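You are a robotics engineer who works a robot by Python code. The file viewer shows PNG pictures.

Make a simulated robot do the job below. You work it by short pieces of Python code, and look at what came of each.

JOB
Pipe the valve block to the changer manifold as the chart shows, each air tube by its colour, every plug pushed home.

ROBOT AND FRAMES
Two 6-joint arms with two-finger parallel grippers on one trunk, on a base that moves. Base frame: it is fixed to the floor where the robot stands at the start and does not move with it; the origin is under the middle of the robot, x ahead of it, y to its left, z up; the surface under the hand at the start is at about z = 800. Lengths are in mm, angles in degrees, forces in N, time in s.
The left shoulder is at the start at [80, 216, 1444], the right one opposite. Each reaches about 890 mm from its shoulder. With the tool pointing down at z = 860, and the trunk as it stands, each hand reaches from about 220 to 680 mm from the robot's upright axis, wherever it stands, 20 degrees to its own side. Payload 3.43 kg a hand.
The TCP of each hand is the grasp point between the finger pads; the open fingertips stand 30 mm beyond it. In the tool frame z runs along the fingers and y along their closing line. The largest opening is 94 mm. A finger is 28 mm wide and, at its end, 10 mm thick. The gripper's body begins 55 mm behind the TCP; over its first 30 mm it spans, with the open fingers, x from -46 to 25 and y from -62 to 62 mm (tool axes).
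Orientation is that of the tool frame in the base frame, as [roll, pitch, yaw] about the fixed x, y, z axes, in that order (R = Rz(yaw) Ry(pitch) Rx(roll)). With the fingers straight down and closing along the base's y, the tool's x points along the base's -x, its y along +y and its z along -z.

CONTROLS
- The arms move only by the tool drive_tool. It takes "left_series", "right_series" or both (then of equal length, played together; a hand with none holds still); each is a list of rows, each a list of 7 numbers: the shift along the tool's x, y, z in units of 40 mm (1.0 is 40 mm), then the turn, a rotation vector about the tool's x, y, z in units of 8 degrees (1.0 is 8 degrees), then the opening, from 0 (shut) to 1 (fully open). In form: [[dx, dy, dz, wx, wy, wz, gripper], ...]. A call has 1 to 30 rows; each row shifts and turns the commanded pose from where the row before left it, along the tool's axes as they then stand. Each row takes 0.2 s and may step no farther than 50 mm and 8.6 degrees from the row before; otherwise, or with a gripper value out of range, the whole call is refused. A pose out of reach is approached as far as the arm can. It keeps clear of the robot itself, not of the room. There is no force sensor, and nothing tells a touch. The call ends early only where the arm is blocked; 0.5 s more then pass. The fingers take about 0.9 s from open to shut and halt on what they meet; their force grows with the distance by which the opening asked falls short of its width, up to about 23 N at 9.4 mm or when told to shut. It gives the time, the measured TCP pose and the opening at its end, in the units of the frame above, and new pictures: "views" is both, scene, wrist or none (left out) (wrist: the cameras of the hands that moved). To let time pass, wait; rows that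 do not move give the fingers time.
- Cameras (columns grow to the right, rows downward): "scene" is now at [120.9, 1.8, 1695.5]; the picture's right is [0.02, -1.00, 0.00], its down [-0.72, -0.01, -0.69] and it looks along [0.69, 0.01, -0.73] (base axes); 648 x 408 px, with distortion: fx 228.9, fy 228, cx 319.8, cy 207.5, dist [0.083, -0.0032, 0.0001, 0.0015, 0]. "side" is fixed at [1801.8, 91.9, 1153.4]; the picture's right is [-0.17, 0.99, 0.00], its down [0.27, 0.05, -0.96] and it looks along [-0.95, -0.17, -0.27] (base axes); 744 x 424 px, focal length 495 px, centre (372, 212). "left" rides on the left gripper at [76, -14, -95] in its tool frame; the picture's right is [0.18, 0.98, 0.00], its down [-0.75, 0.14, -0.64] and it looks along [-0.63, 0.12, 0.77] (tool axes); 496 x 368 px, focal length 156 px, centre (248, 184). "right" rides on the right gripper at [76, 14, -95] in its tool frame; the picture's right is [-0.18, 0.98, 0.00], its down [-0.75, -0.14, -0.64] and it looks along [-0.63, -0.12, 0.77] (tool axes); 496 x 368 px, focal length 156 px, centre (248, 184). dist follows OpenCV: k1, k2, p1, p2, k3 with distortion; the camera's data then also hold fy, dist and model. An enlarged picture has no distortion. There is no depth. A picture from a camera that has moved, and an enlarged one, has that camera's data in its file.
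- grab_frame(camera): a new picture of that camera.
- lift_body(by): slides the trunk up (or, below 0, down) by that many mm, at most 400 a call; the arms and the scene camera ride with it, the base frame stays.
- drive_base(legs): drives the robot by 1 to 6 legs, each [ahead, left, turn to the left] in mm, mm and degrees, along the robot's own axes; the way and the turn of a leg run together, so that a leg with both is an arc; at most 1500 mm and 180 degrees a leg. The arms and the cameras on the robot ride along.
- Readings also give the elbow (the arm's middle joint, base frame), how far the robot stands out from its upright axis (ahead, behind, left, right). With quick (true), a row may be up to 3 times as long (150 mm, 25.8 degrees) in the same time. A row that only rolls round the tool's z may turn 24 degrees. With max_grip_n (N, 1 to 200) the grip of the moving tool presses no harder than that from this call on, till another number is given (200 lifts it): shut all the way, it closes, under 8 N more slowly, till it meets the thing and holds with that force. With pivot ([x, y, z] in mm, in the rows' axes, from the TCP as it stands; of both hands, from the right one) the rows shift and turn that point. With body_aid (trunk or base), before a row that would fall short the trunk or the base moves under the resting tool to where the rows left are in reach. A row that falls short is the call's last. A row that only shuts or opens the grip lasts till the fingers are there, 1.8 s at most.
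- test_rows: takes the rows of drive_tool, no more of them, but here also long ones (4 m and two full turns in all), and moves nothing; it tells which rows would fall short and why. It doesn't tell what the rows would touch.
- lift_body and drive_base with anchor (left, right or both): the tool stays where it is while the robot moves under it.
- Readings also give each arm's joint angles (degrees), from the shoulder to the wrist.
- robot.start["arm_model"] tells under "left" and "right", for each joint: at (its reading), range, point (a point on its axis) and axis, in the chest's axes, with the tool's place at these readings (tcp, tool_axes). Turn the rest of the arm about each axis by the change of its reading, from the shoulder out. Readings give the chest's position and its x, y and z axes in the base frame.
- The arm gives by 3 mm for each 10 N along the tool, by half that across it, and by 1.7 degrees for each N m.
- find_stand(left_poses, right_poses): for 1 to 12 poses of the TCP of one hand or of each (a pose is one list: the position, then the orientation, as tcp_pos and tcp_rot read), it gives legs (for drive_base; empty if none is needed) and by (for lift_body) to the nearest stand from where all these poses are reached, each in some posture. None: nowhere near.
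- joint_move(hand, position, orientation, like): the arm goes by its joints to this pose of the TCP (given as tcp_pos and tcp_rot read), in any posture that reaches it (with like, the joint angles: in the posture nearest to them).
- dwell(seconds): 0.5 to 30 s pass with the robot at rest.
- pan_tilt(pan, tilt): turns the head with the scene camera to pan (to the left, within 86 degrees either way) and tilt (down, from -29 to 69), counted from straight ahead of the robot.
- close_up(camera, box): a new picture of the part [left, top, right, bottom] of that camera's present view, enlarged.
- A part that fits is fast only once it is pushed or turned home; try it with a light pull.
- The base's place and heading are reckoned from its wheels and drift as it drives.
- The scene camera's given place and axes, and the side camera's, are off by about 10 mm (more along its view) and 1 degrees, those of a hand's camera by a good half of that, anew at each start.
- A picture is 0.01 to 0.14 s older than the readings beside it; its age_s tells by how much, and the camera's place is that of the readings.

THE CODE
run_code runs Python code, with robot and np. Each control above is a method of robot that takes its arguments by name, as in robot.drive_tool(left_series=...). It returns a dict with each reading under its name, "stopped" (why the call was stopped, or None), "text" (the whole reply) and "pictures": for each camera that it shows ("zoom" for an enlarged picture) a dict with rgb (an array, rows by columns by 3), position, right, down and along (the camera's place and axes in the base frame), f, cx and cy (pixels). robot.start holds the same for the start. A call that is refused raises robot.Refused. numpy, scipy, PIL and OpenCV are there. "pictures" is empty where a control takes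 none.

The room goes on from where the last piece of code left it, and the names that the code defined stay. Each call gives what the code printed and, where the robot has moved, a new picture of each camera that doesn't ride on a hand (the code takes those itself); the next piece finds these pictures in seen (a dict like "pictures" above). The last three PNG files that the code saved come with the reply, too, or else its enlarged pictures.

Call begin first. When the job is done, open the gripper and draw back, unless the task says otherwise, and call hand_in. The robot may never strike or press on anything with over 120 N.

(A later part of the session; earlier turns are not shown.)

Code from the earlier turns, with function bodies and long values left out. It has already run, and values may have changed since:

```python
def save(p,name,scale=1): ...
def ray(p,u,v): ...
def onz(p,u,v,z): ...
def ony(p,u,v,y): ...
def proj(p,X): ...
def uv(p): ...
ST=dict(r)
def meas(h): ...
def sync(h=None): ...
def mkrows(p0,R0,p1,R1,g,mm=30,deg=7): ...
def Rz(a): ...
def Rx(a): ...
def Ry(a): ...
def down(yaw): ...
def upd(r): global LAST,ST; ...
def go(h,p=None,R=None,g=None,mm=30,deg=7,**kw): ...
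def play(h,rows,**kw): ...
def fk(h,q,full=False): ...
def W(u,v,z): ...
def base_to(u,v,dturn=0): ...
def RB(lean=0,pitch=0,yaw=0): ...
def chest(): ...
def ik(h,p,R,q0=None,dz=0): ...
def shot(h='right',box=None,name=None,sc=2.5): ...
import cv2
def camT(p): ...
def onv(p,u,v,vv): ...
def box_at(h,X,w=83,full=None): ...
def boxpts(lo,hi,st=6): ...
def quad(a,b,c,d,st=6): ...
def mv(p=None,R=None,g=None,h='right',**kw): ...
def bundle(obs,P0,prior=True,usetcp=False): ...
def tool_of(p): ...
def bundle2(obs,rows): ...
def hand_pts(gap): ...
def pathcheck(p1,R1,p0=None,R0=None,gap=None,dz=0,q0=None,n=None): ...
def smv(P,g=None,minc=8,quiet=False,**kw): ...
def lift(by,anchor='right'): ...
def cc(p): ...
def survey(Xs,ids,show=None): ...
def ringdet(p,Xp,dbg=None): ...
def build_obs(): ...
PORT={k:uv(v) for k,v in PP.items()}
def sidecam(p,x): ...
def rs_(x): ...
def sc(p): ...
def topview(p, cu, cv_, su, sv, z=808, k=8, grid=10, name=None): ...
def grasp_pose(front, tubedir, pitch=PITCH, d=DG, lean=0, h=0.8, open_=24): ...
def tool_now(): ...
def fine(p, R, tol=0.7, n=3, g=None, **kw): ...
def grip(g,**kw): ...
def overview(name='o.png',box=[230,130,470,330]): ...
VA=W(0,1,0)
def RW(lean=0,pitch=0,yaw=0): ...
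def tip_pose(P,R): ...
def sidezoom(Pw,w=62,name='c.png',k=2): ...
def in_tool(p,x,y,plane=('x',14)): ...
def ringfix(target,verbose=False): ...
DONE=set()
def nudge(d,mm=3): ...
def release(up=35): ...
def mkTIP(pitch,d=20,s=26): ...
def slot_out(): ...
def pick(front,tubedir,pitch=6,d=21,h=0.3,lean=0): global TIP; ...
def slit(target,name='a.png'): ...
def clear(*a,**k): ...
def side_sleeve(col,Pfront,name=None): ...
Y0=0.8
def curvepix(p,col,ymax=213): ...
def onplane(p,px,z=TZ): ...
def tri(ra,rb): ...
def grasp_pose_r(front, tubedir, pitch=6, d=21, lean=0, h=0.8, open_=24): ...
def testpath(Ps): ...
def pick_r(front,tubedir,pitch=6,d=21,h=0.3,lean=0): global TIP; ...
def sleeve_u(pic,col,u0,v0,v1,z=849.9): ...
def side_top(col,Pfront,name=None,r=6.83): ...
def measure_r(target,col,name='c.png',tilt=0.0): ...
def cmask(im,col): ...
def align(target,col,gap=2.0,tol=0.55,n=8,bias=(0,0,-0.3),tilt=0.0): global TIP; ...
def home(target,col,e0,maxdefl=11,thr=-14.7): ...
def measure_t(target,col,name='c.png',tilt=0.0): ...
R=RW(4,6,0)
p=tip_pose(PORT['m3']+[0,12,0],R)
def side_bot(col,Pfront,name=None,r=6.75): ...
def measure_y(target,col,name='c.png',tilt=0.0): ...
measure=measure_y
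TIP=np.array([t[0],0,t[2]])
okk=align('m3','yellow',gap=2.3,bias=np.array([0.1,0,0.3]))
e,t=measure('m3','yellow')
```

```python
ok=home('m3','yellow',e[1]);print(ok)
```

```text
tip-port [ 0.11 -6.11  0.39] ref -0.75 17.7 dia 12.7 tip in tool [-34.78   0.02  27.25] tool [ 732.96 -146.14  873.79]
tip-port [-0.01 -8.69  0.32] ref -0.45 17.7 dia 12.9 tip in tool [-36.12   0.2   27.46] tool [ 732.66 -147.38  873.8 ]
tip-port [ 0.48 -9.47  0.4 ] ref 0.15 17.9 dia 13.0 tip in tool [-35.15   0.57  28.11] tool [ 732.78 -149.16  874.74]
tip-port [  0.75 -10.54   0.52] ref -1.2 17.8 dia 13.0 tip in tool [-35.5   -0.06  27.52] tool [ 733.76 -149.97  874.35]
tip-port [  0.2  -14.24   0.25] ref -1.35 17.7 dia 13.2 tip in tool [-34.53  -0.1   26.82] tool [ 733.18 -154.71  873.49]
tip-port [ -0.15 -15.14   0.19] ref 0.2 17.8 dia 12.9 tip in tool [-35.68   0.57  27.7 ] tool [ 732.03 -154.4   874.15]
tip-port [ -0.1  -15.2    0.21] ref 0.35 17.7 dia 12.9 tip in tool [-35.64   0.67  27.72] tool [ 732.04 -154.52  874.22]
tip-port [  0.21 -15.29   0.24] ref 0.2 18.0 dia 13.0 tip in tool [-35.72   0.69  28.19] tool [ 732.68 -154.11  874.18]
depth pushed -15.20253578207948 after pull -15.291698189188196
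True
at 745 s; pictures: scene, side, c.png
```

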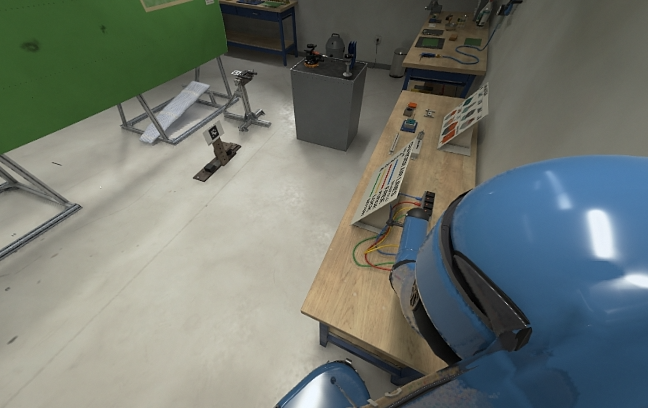

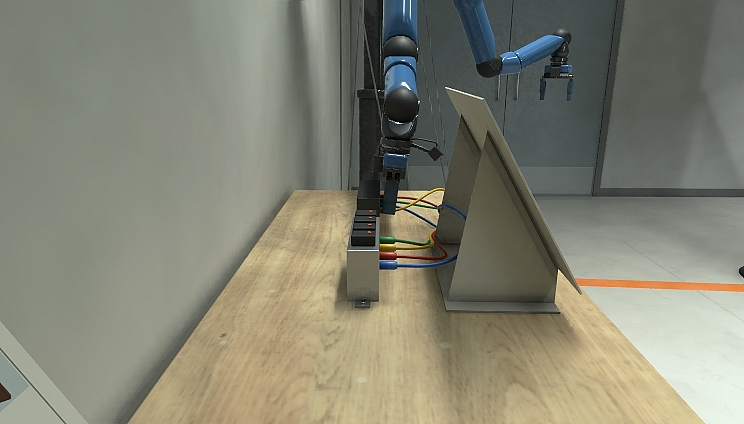

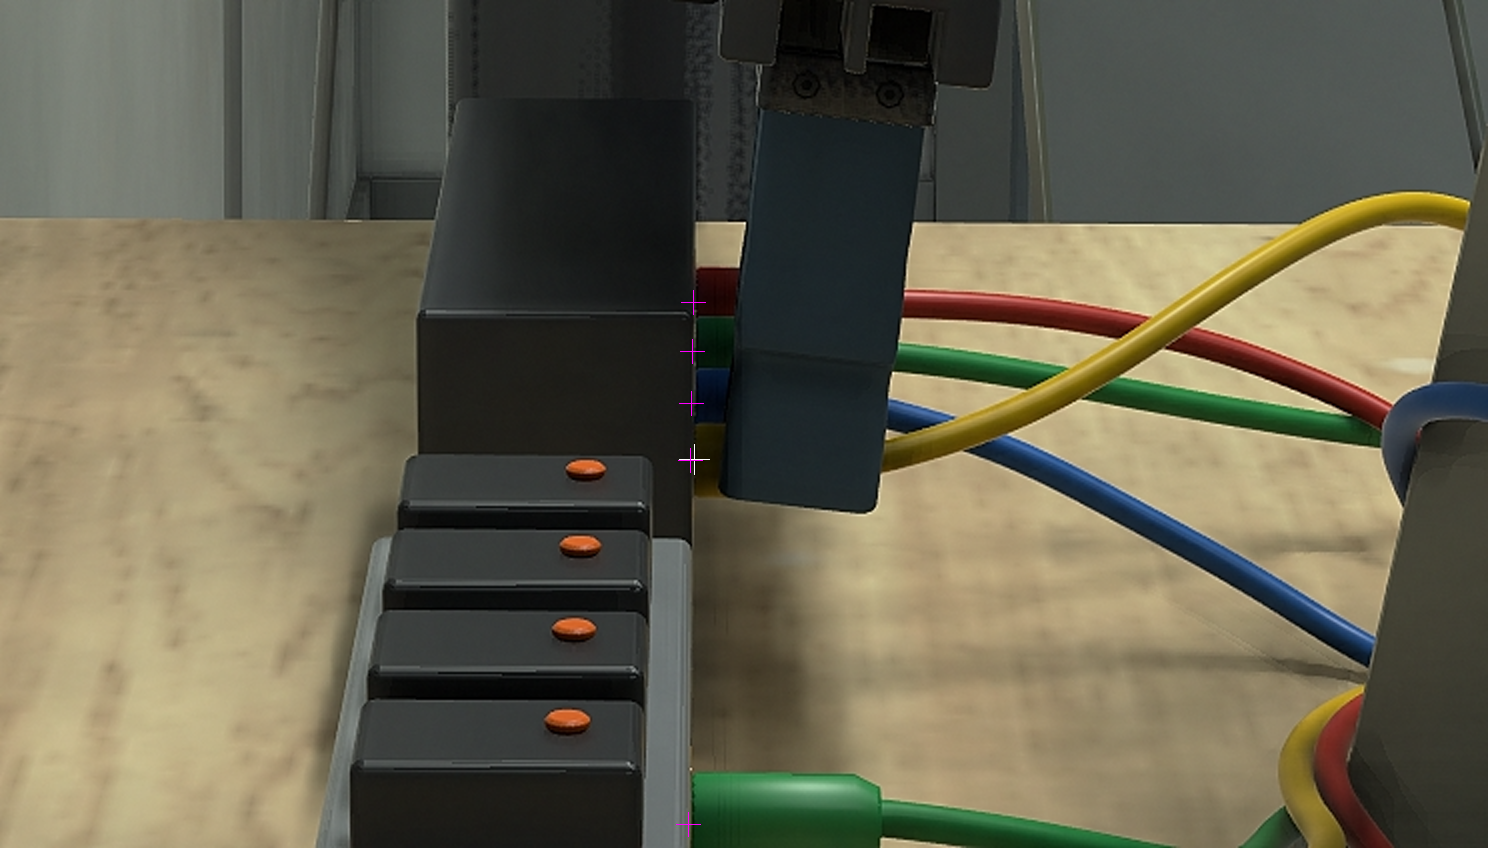

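```python
release();DONE.add('m3')
smv((715,-150,965,0,3,0),mm=10)
smv((660,-140,1000,0,0,0),g=1.0)
p2=cc(shot(box=[150,60,496,260],name='a.png',sc=2))
sidezoom(W(690,-160,850),90,'b.png')
sidezoom(W(995,-160,848),100,'c.png')
```

```text
gap 23.3
[ 715.18 -149.09  964.5 ] {'chart': 11, 'man': 24, 'valve': 163, 'table': 105, 'wall': 251} [60.5, 19.0, 0.0, 76.9, -3.1, -95.3, 88.3]
[ 660.97 -139.08 1001.3 ] {'chart': 13, 'man': 69, 'valve': 209, 'table': 152, 'wall': 255} [60.9, 10.9, 0.0, 94.7, 0.1, -105.9, 88.0]
at 750 s; pictures: scene, side, a.png, b.png, c.png
```

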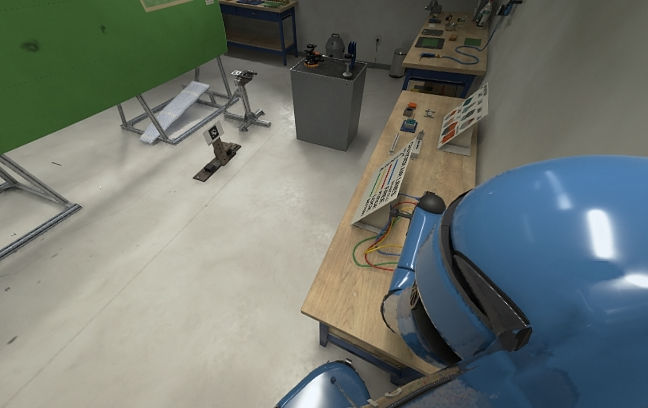

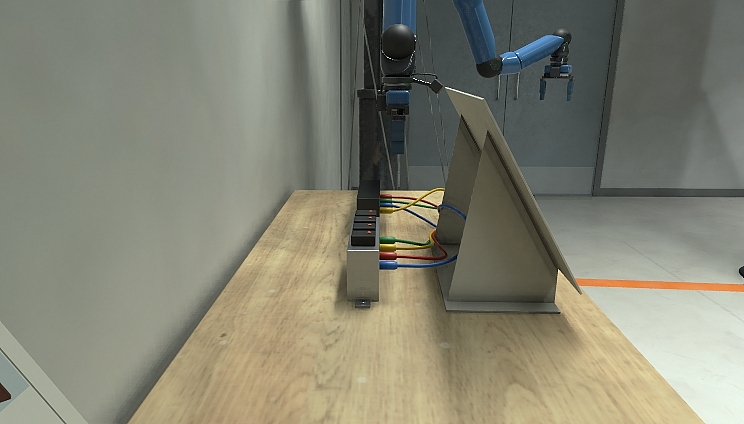

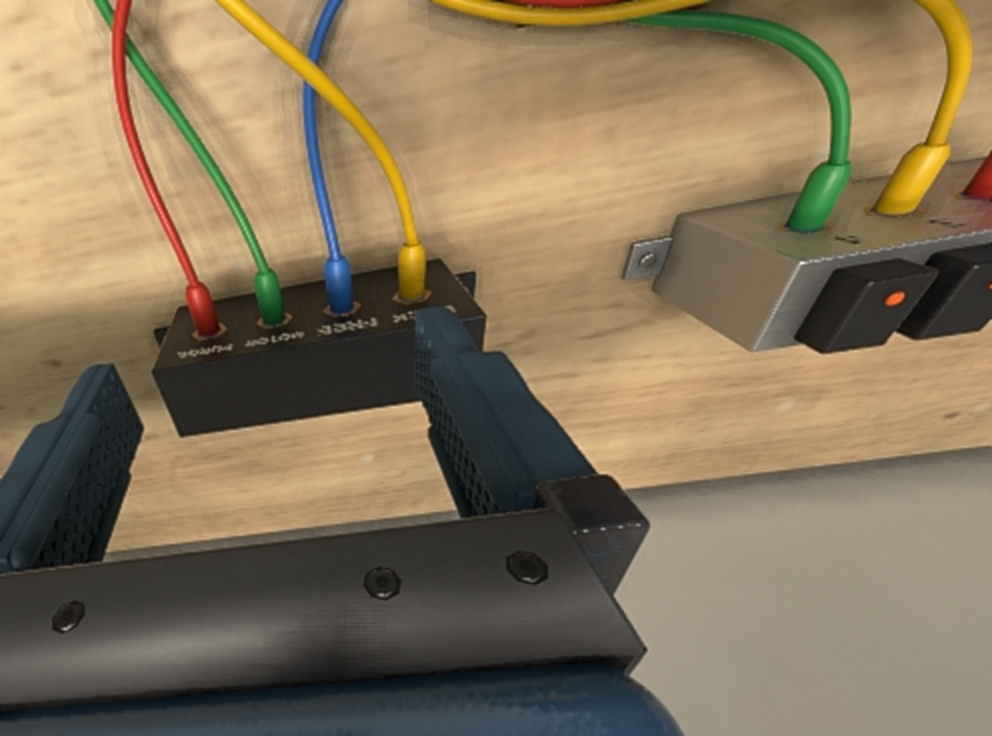

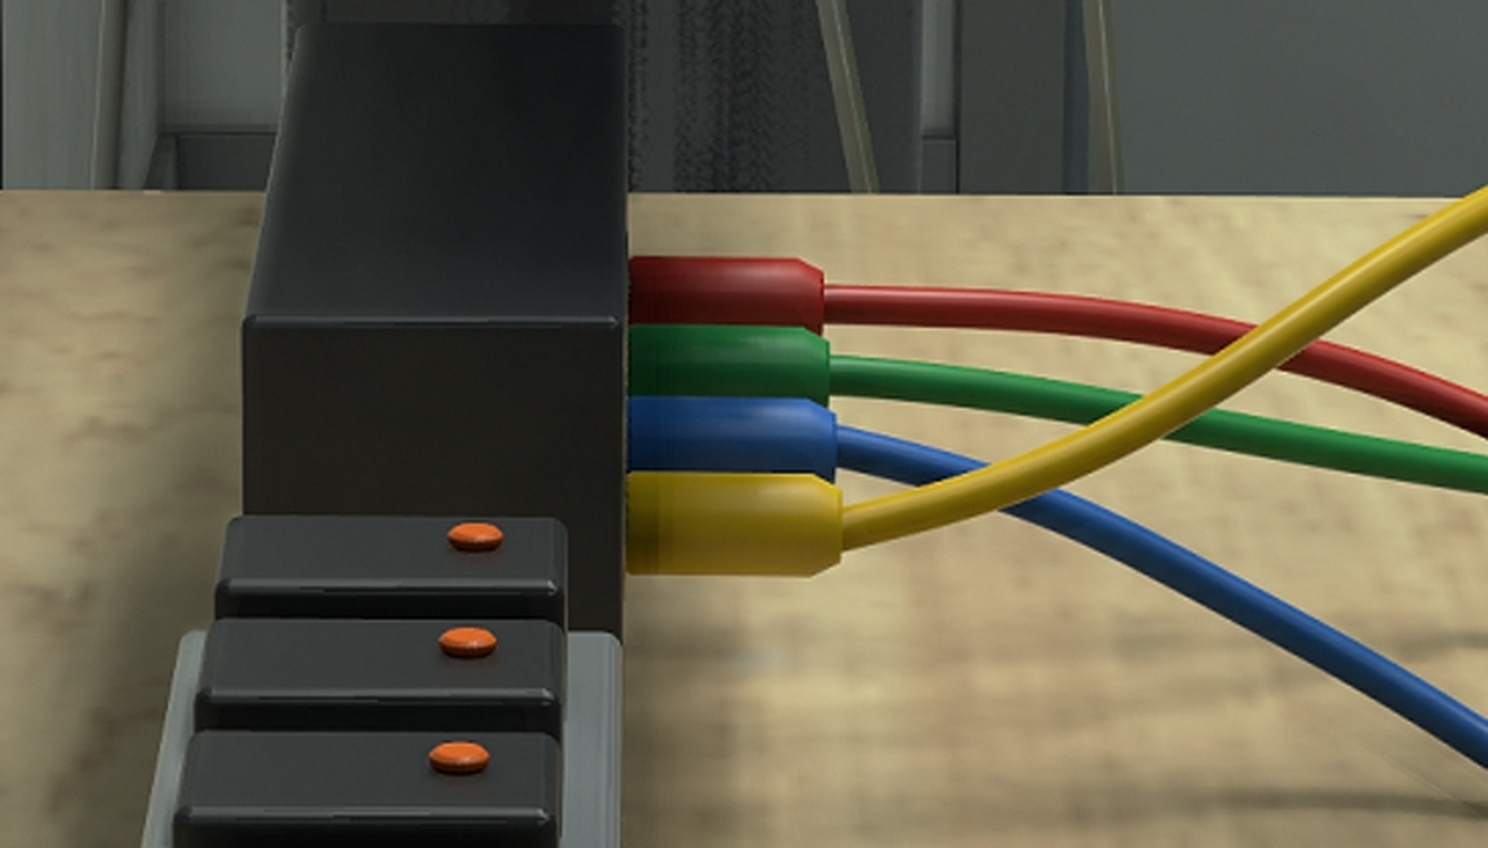

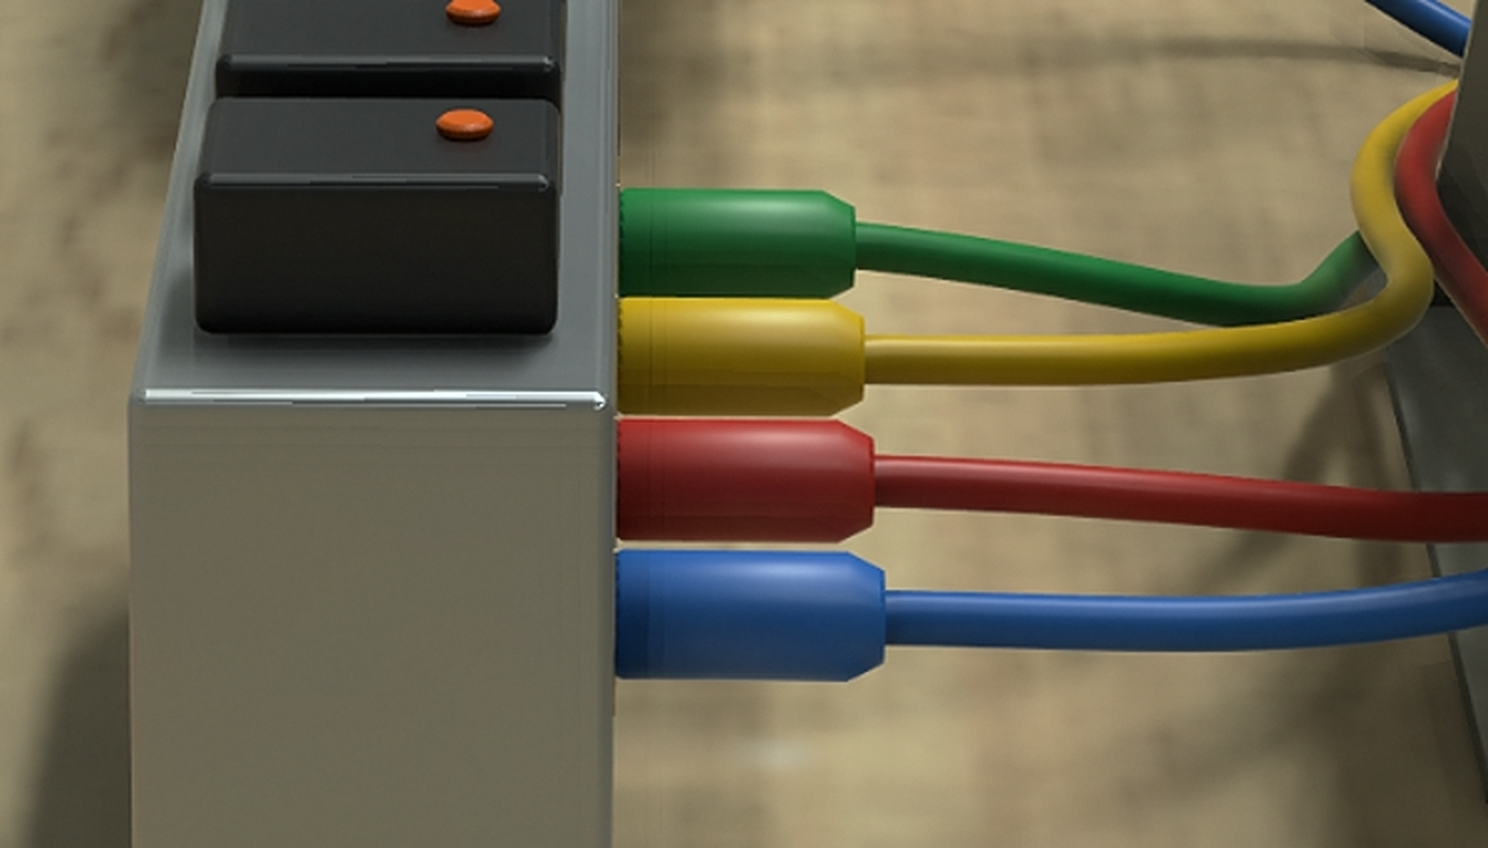

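```python
smv((570,-130,1010,0,0,0))
smv((450,130,1020,0,0,10))
robot.dwell(seconds=4)
overview('o.png',[335,125,465,285])
s0=robot.start['pictures']['side']['rgb'];s1=robot.grab_frame(camera='side')['pictures']['side']['rgb']
save(np.vstack([s0,s1,cv2.addWeighted(s0,.5,s1,.5,0)]),'a.png')
sidezoom(W(850,-160,850),170,'c.png')
print(ST['right_finger_gap'],ST['left_finger_gap'])
```

```text
[ 569.06 -129.47 1010.3 ] {'chart': 69, 'man': 92, 'valve': 237, 'table': 174, 'wall': 258} [59.5, -3.2, 0.0, 113.3, 0.0, -110.1, 89.3]
[ 451.7   131.59 1018.  ] {'chart': 129, 'man': 112, 'valve': 311, 'table': 182, 'wall': 254} [8.0, -2.2, 0.0, 113.5, -0.2, -111.5, 131.0]
94.0 93.9
at 758 s; pictures: scene, side, o.png, a.png, c.png
```

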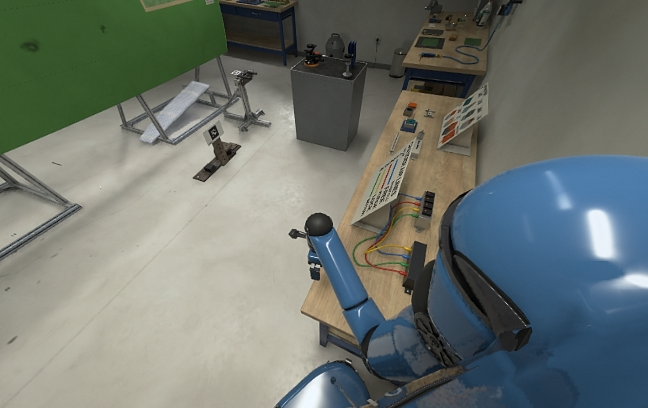

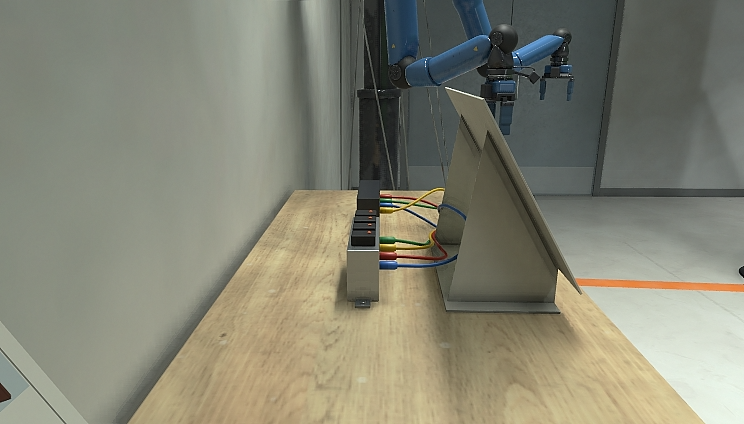

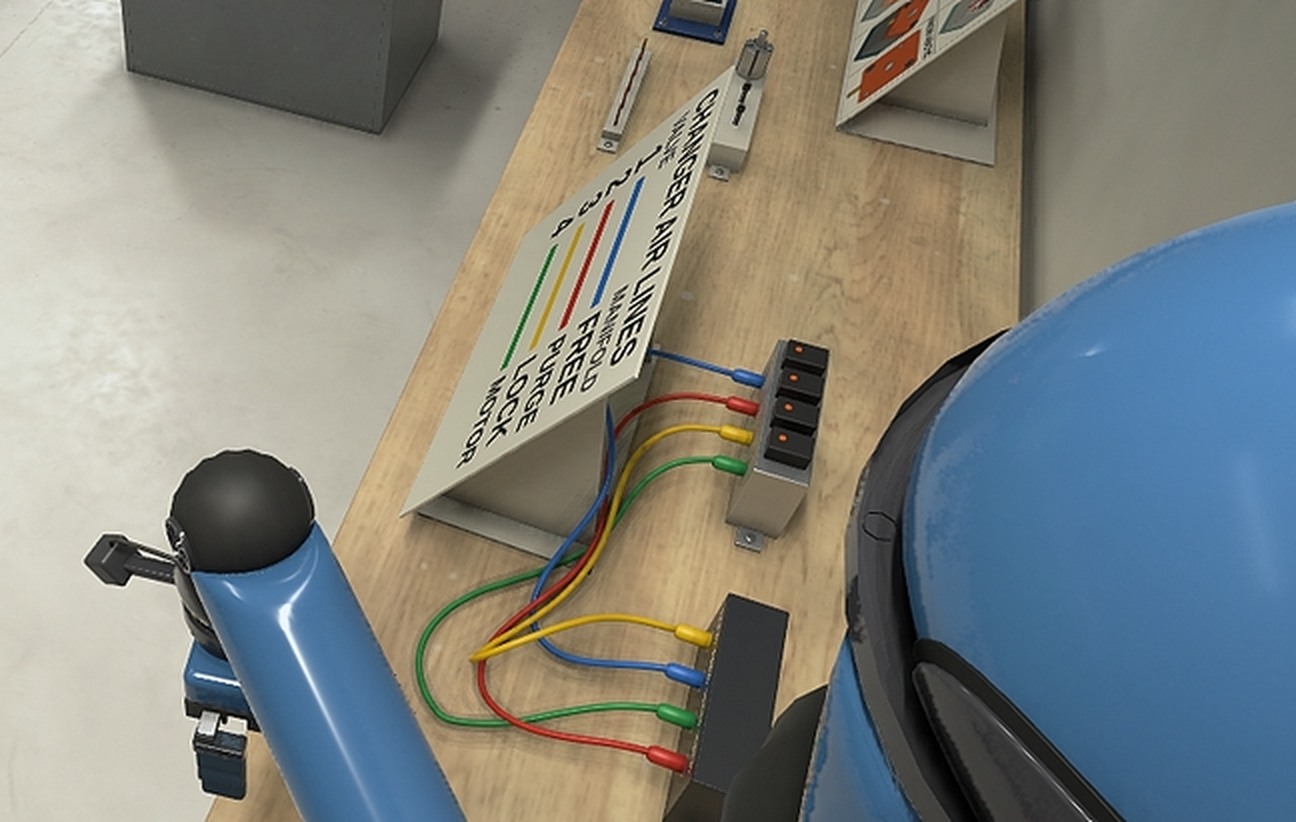

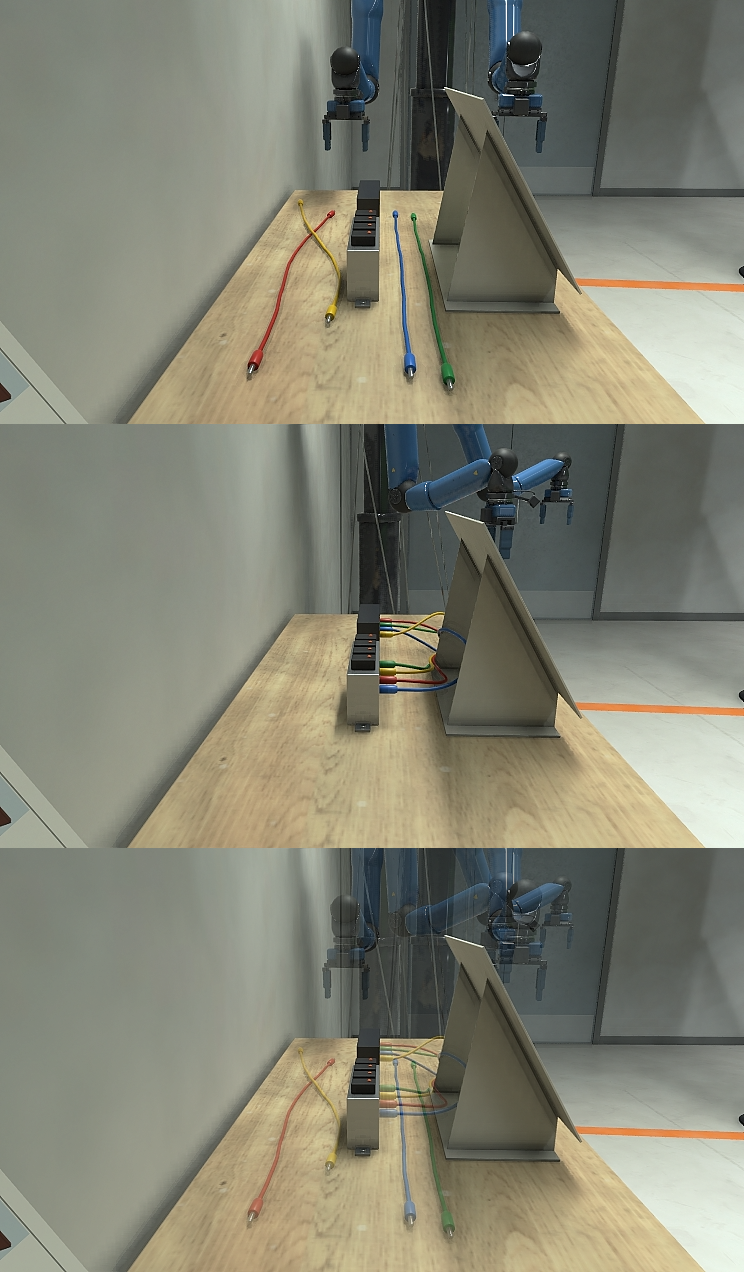

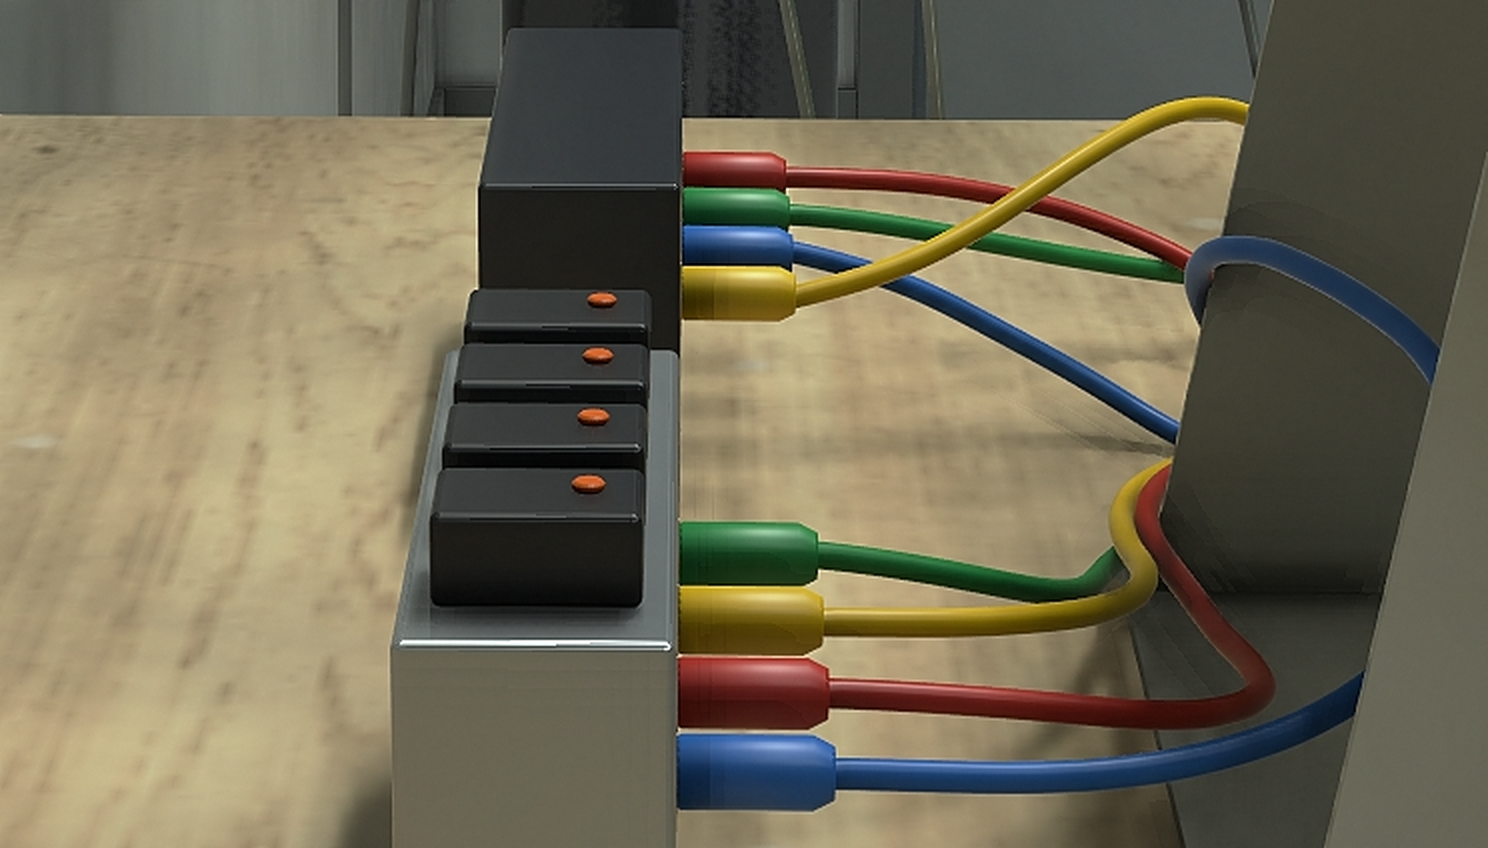

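Request:
hand_in()

```text
Handed in.
```

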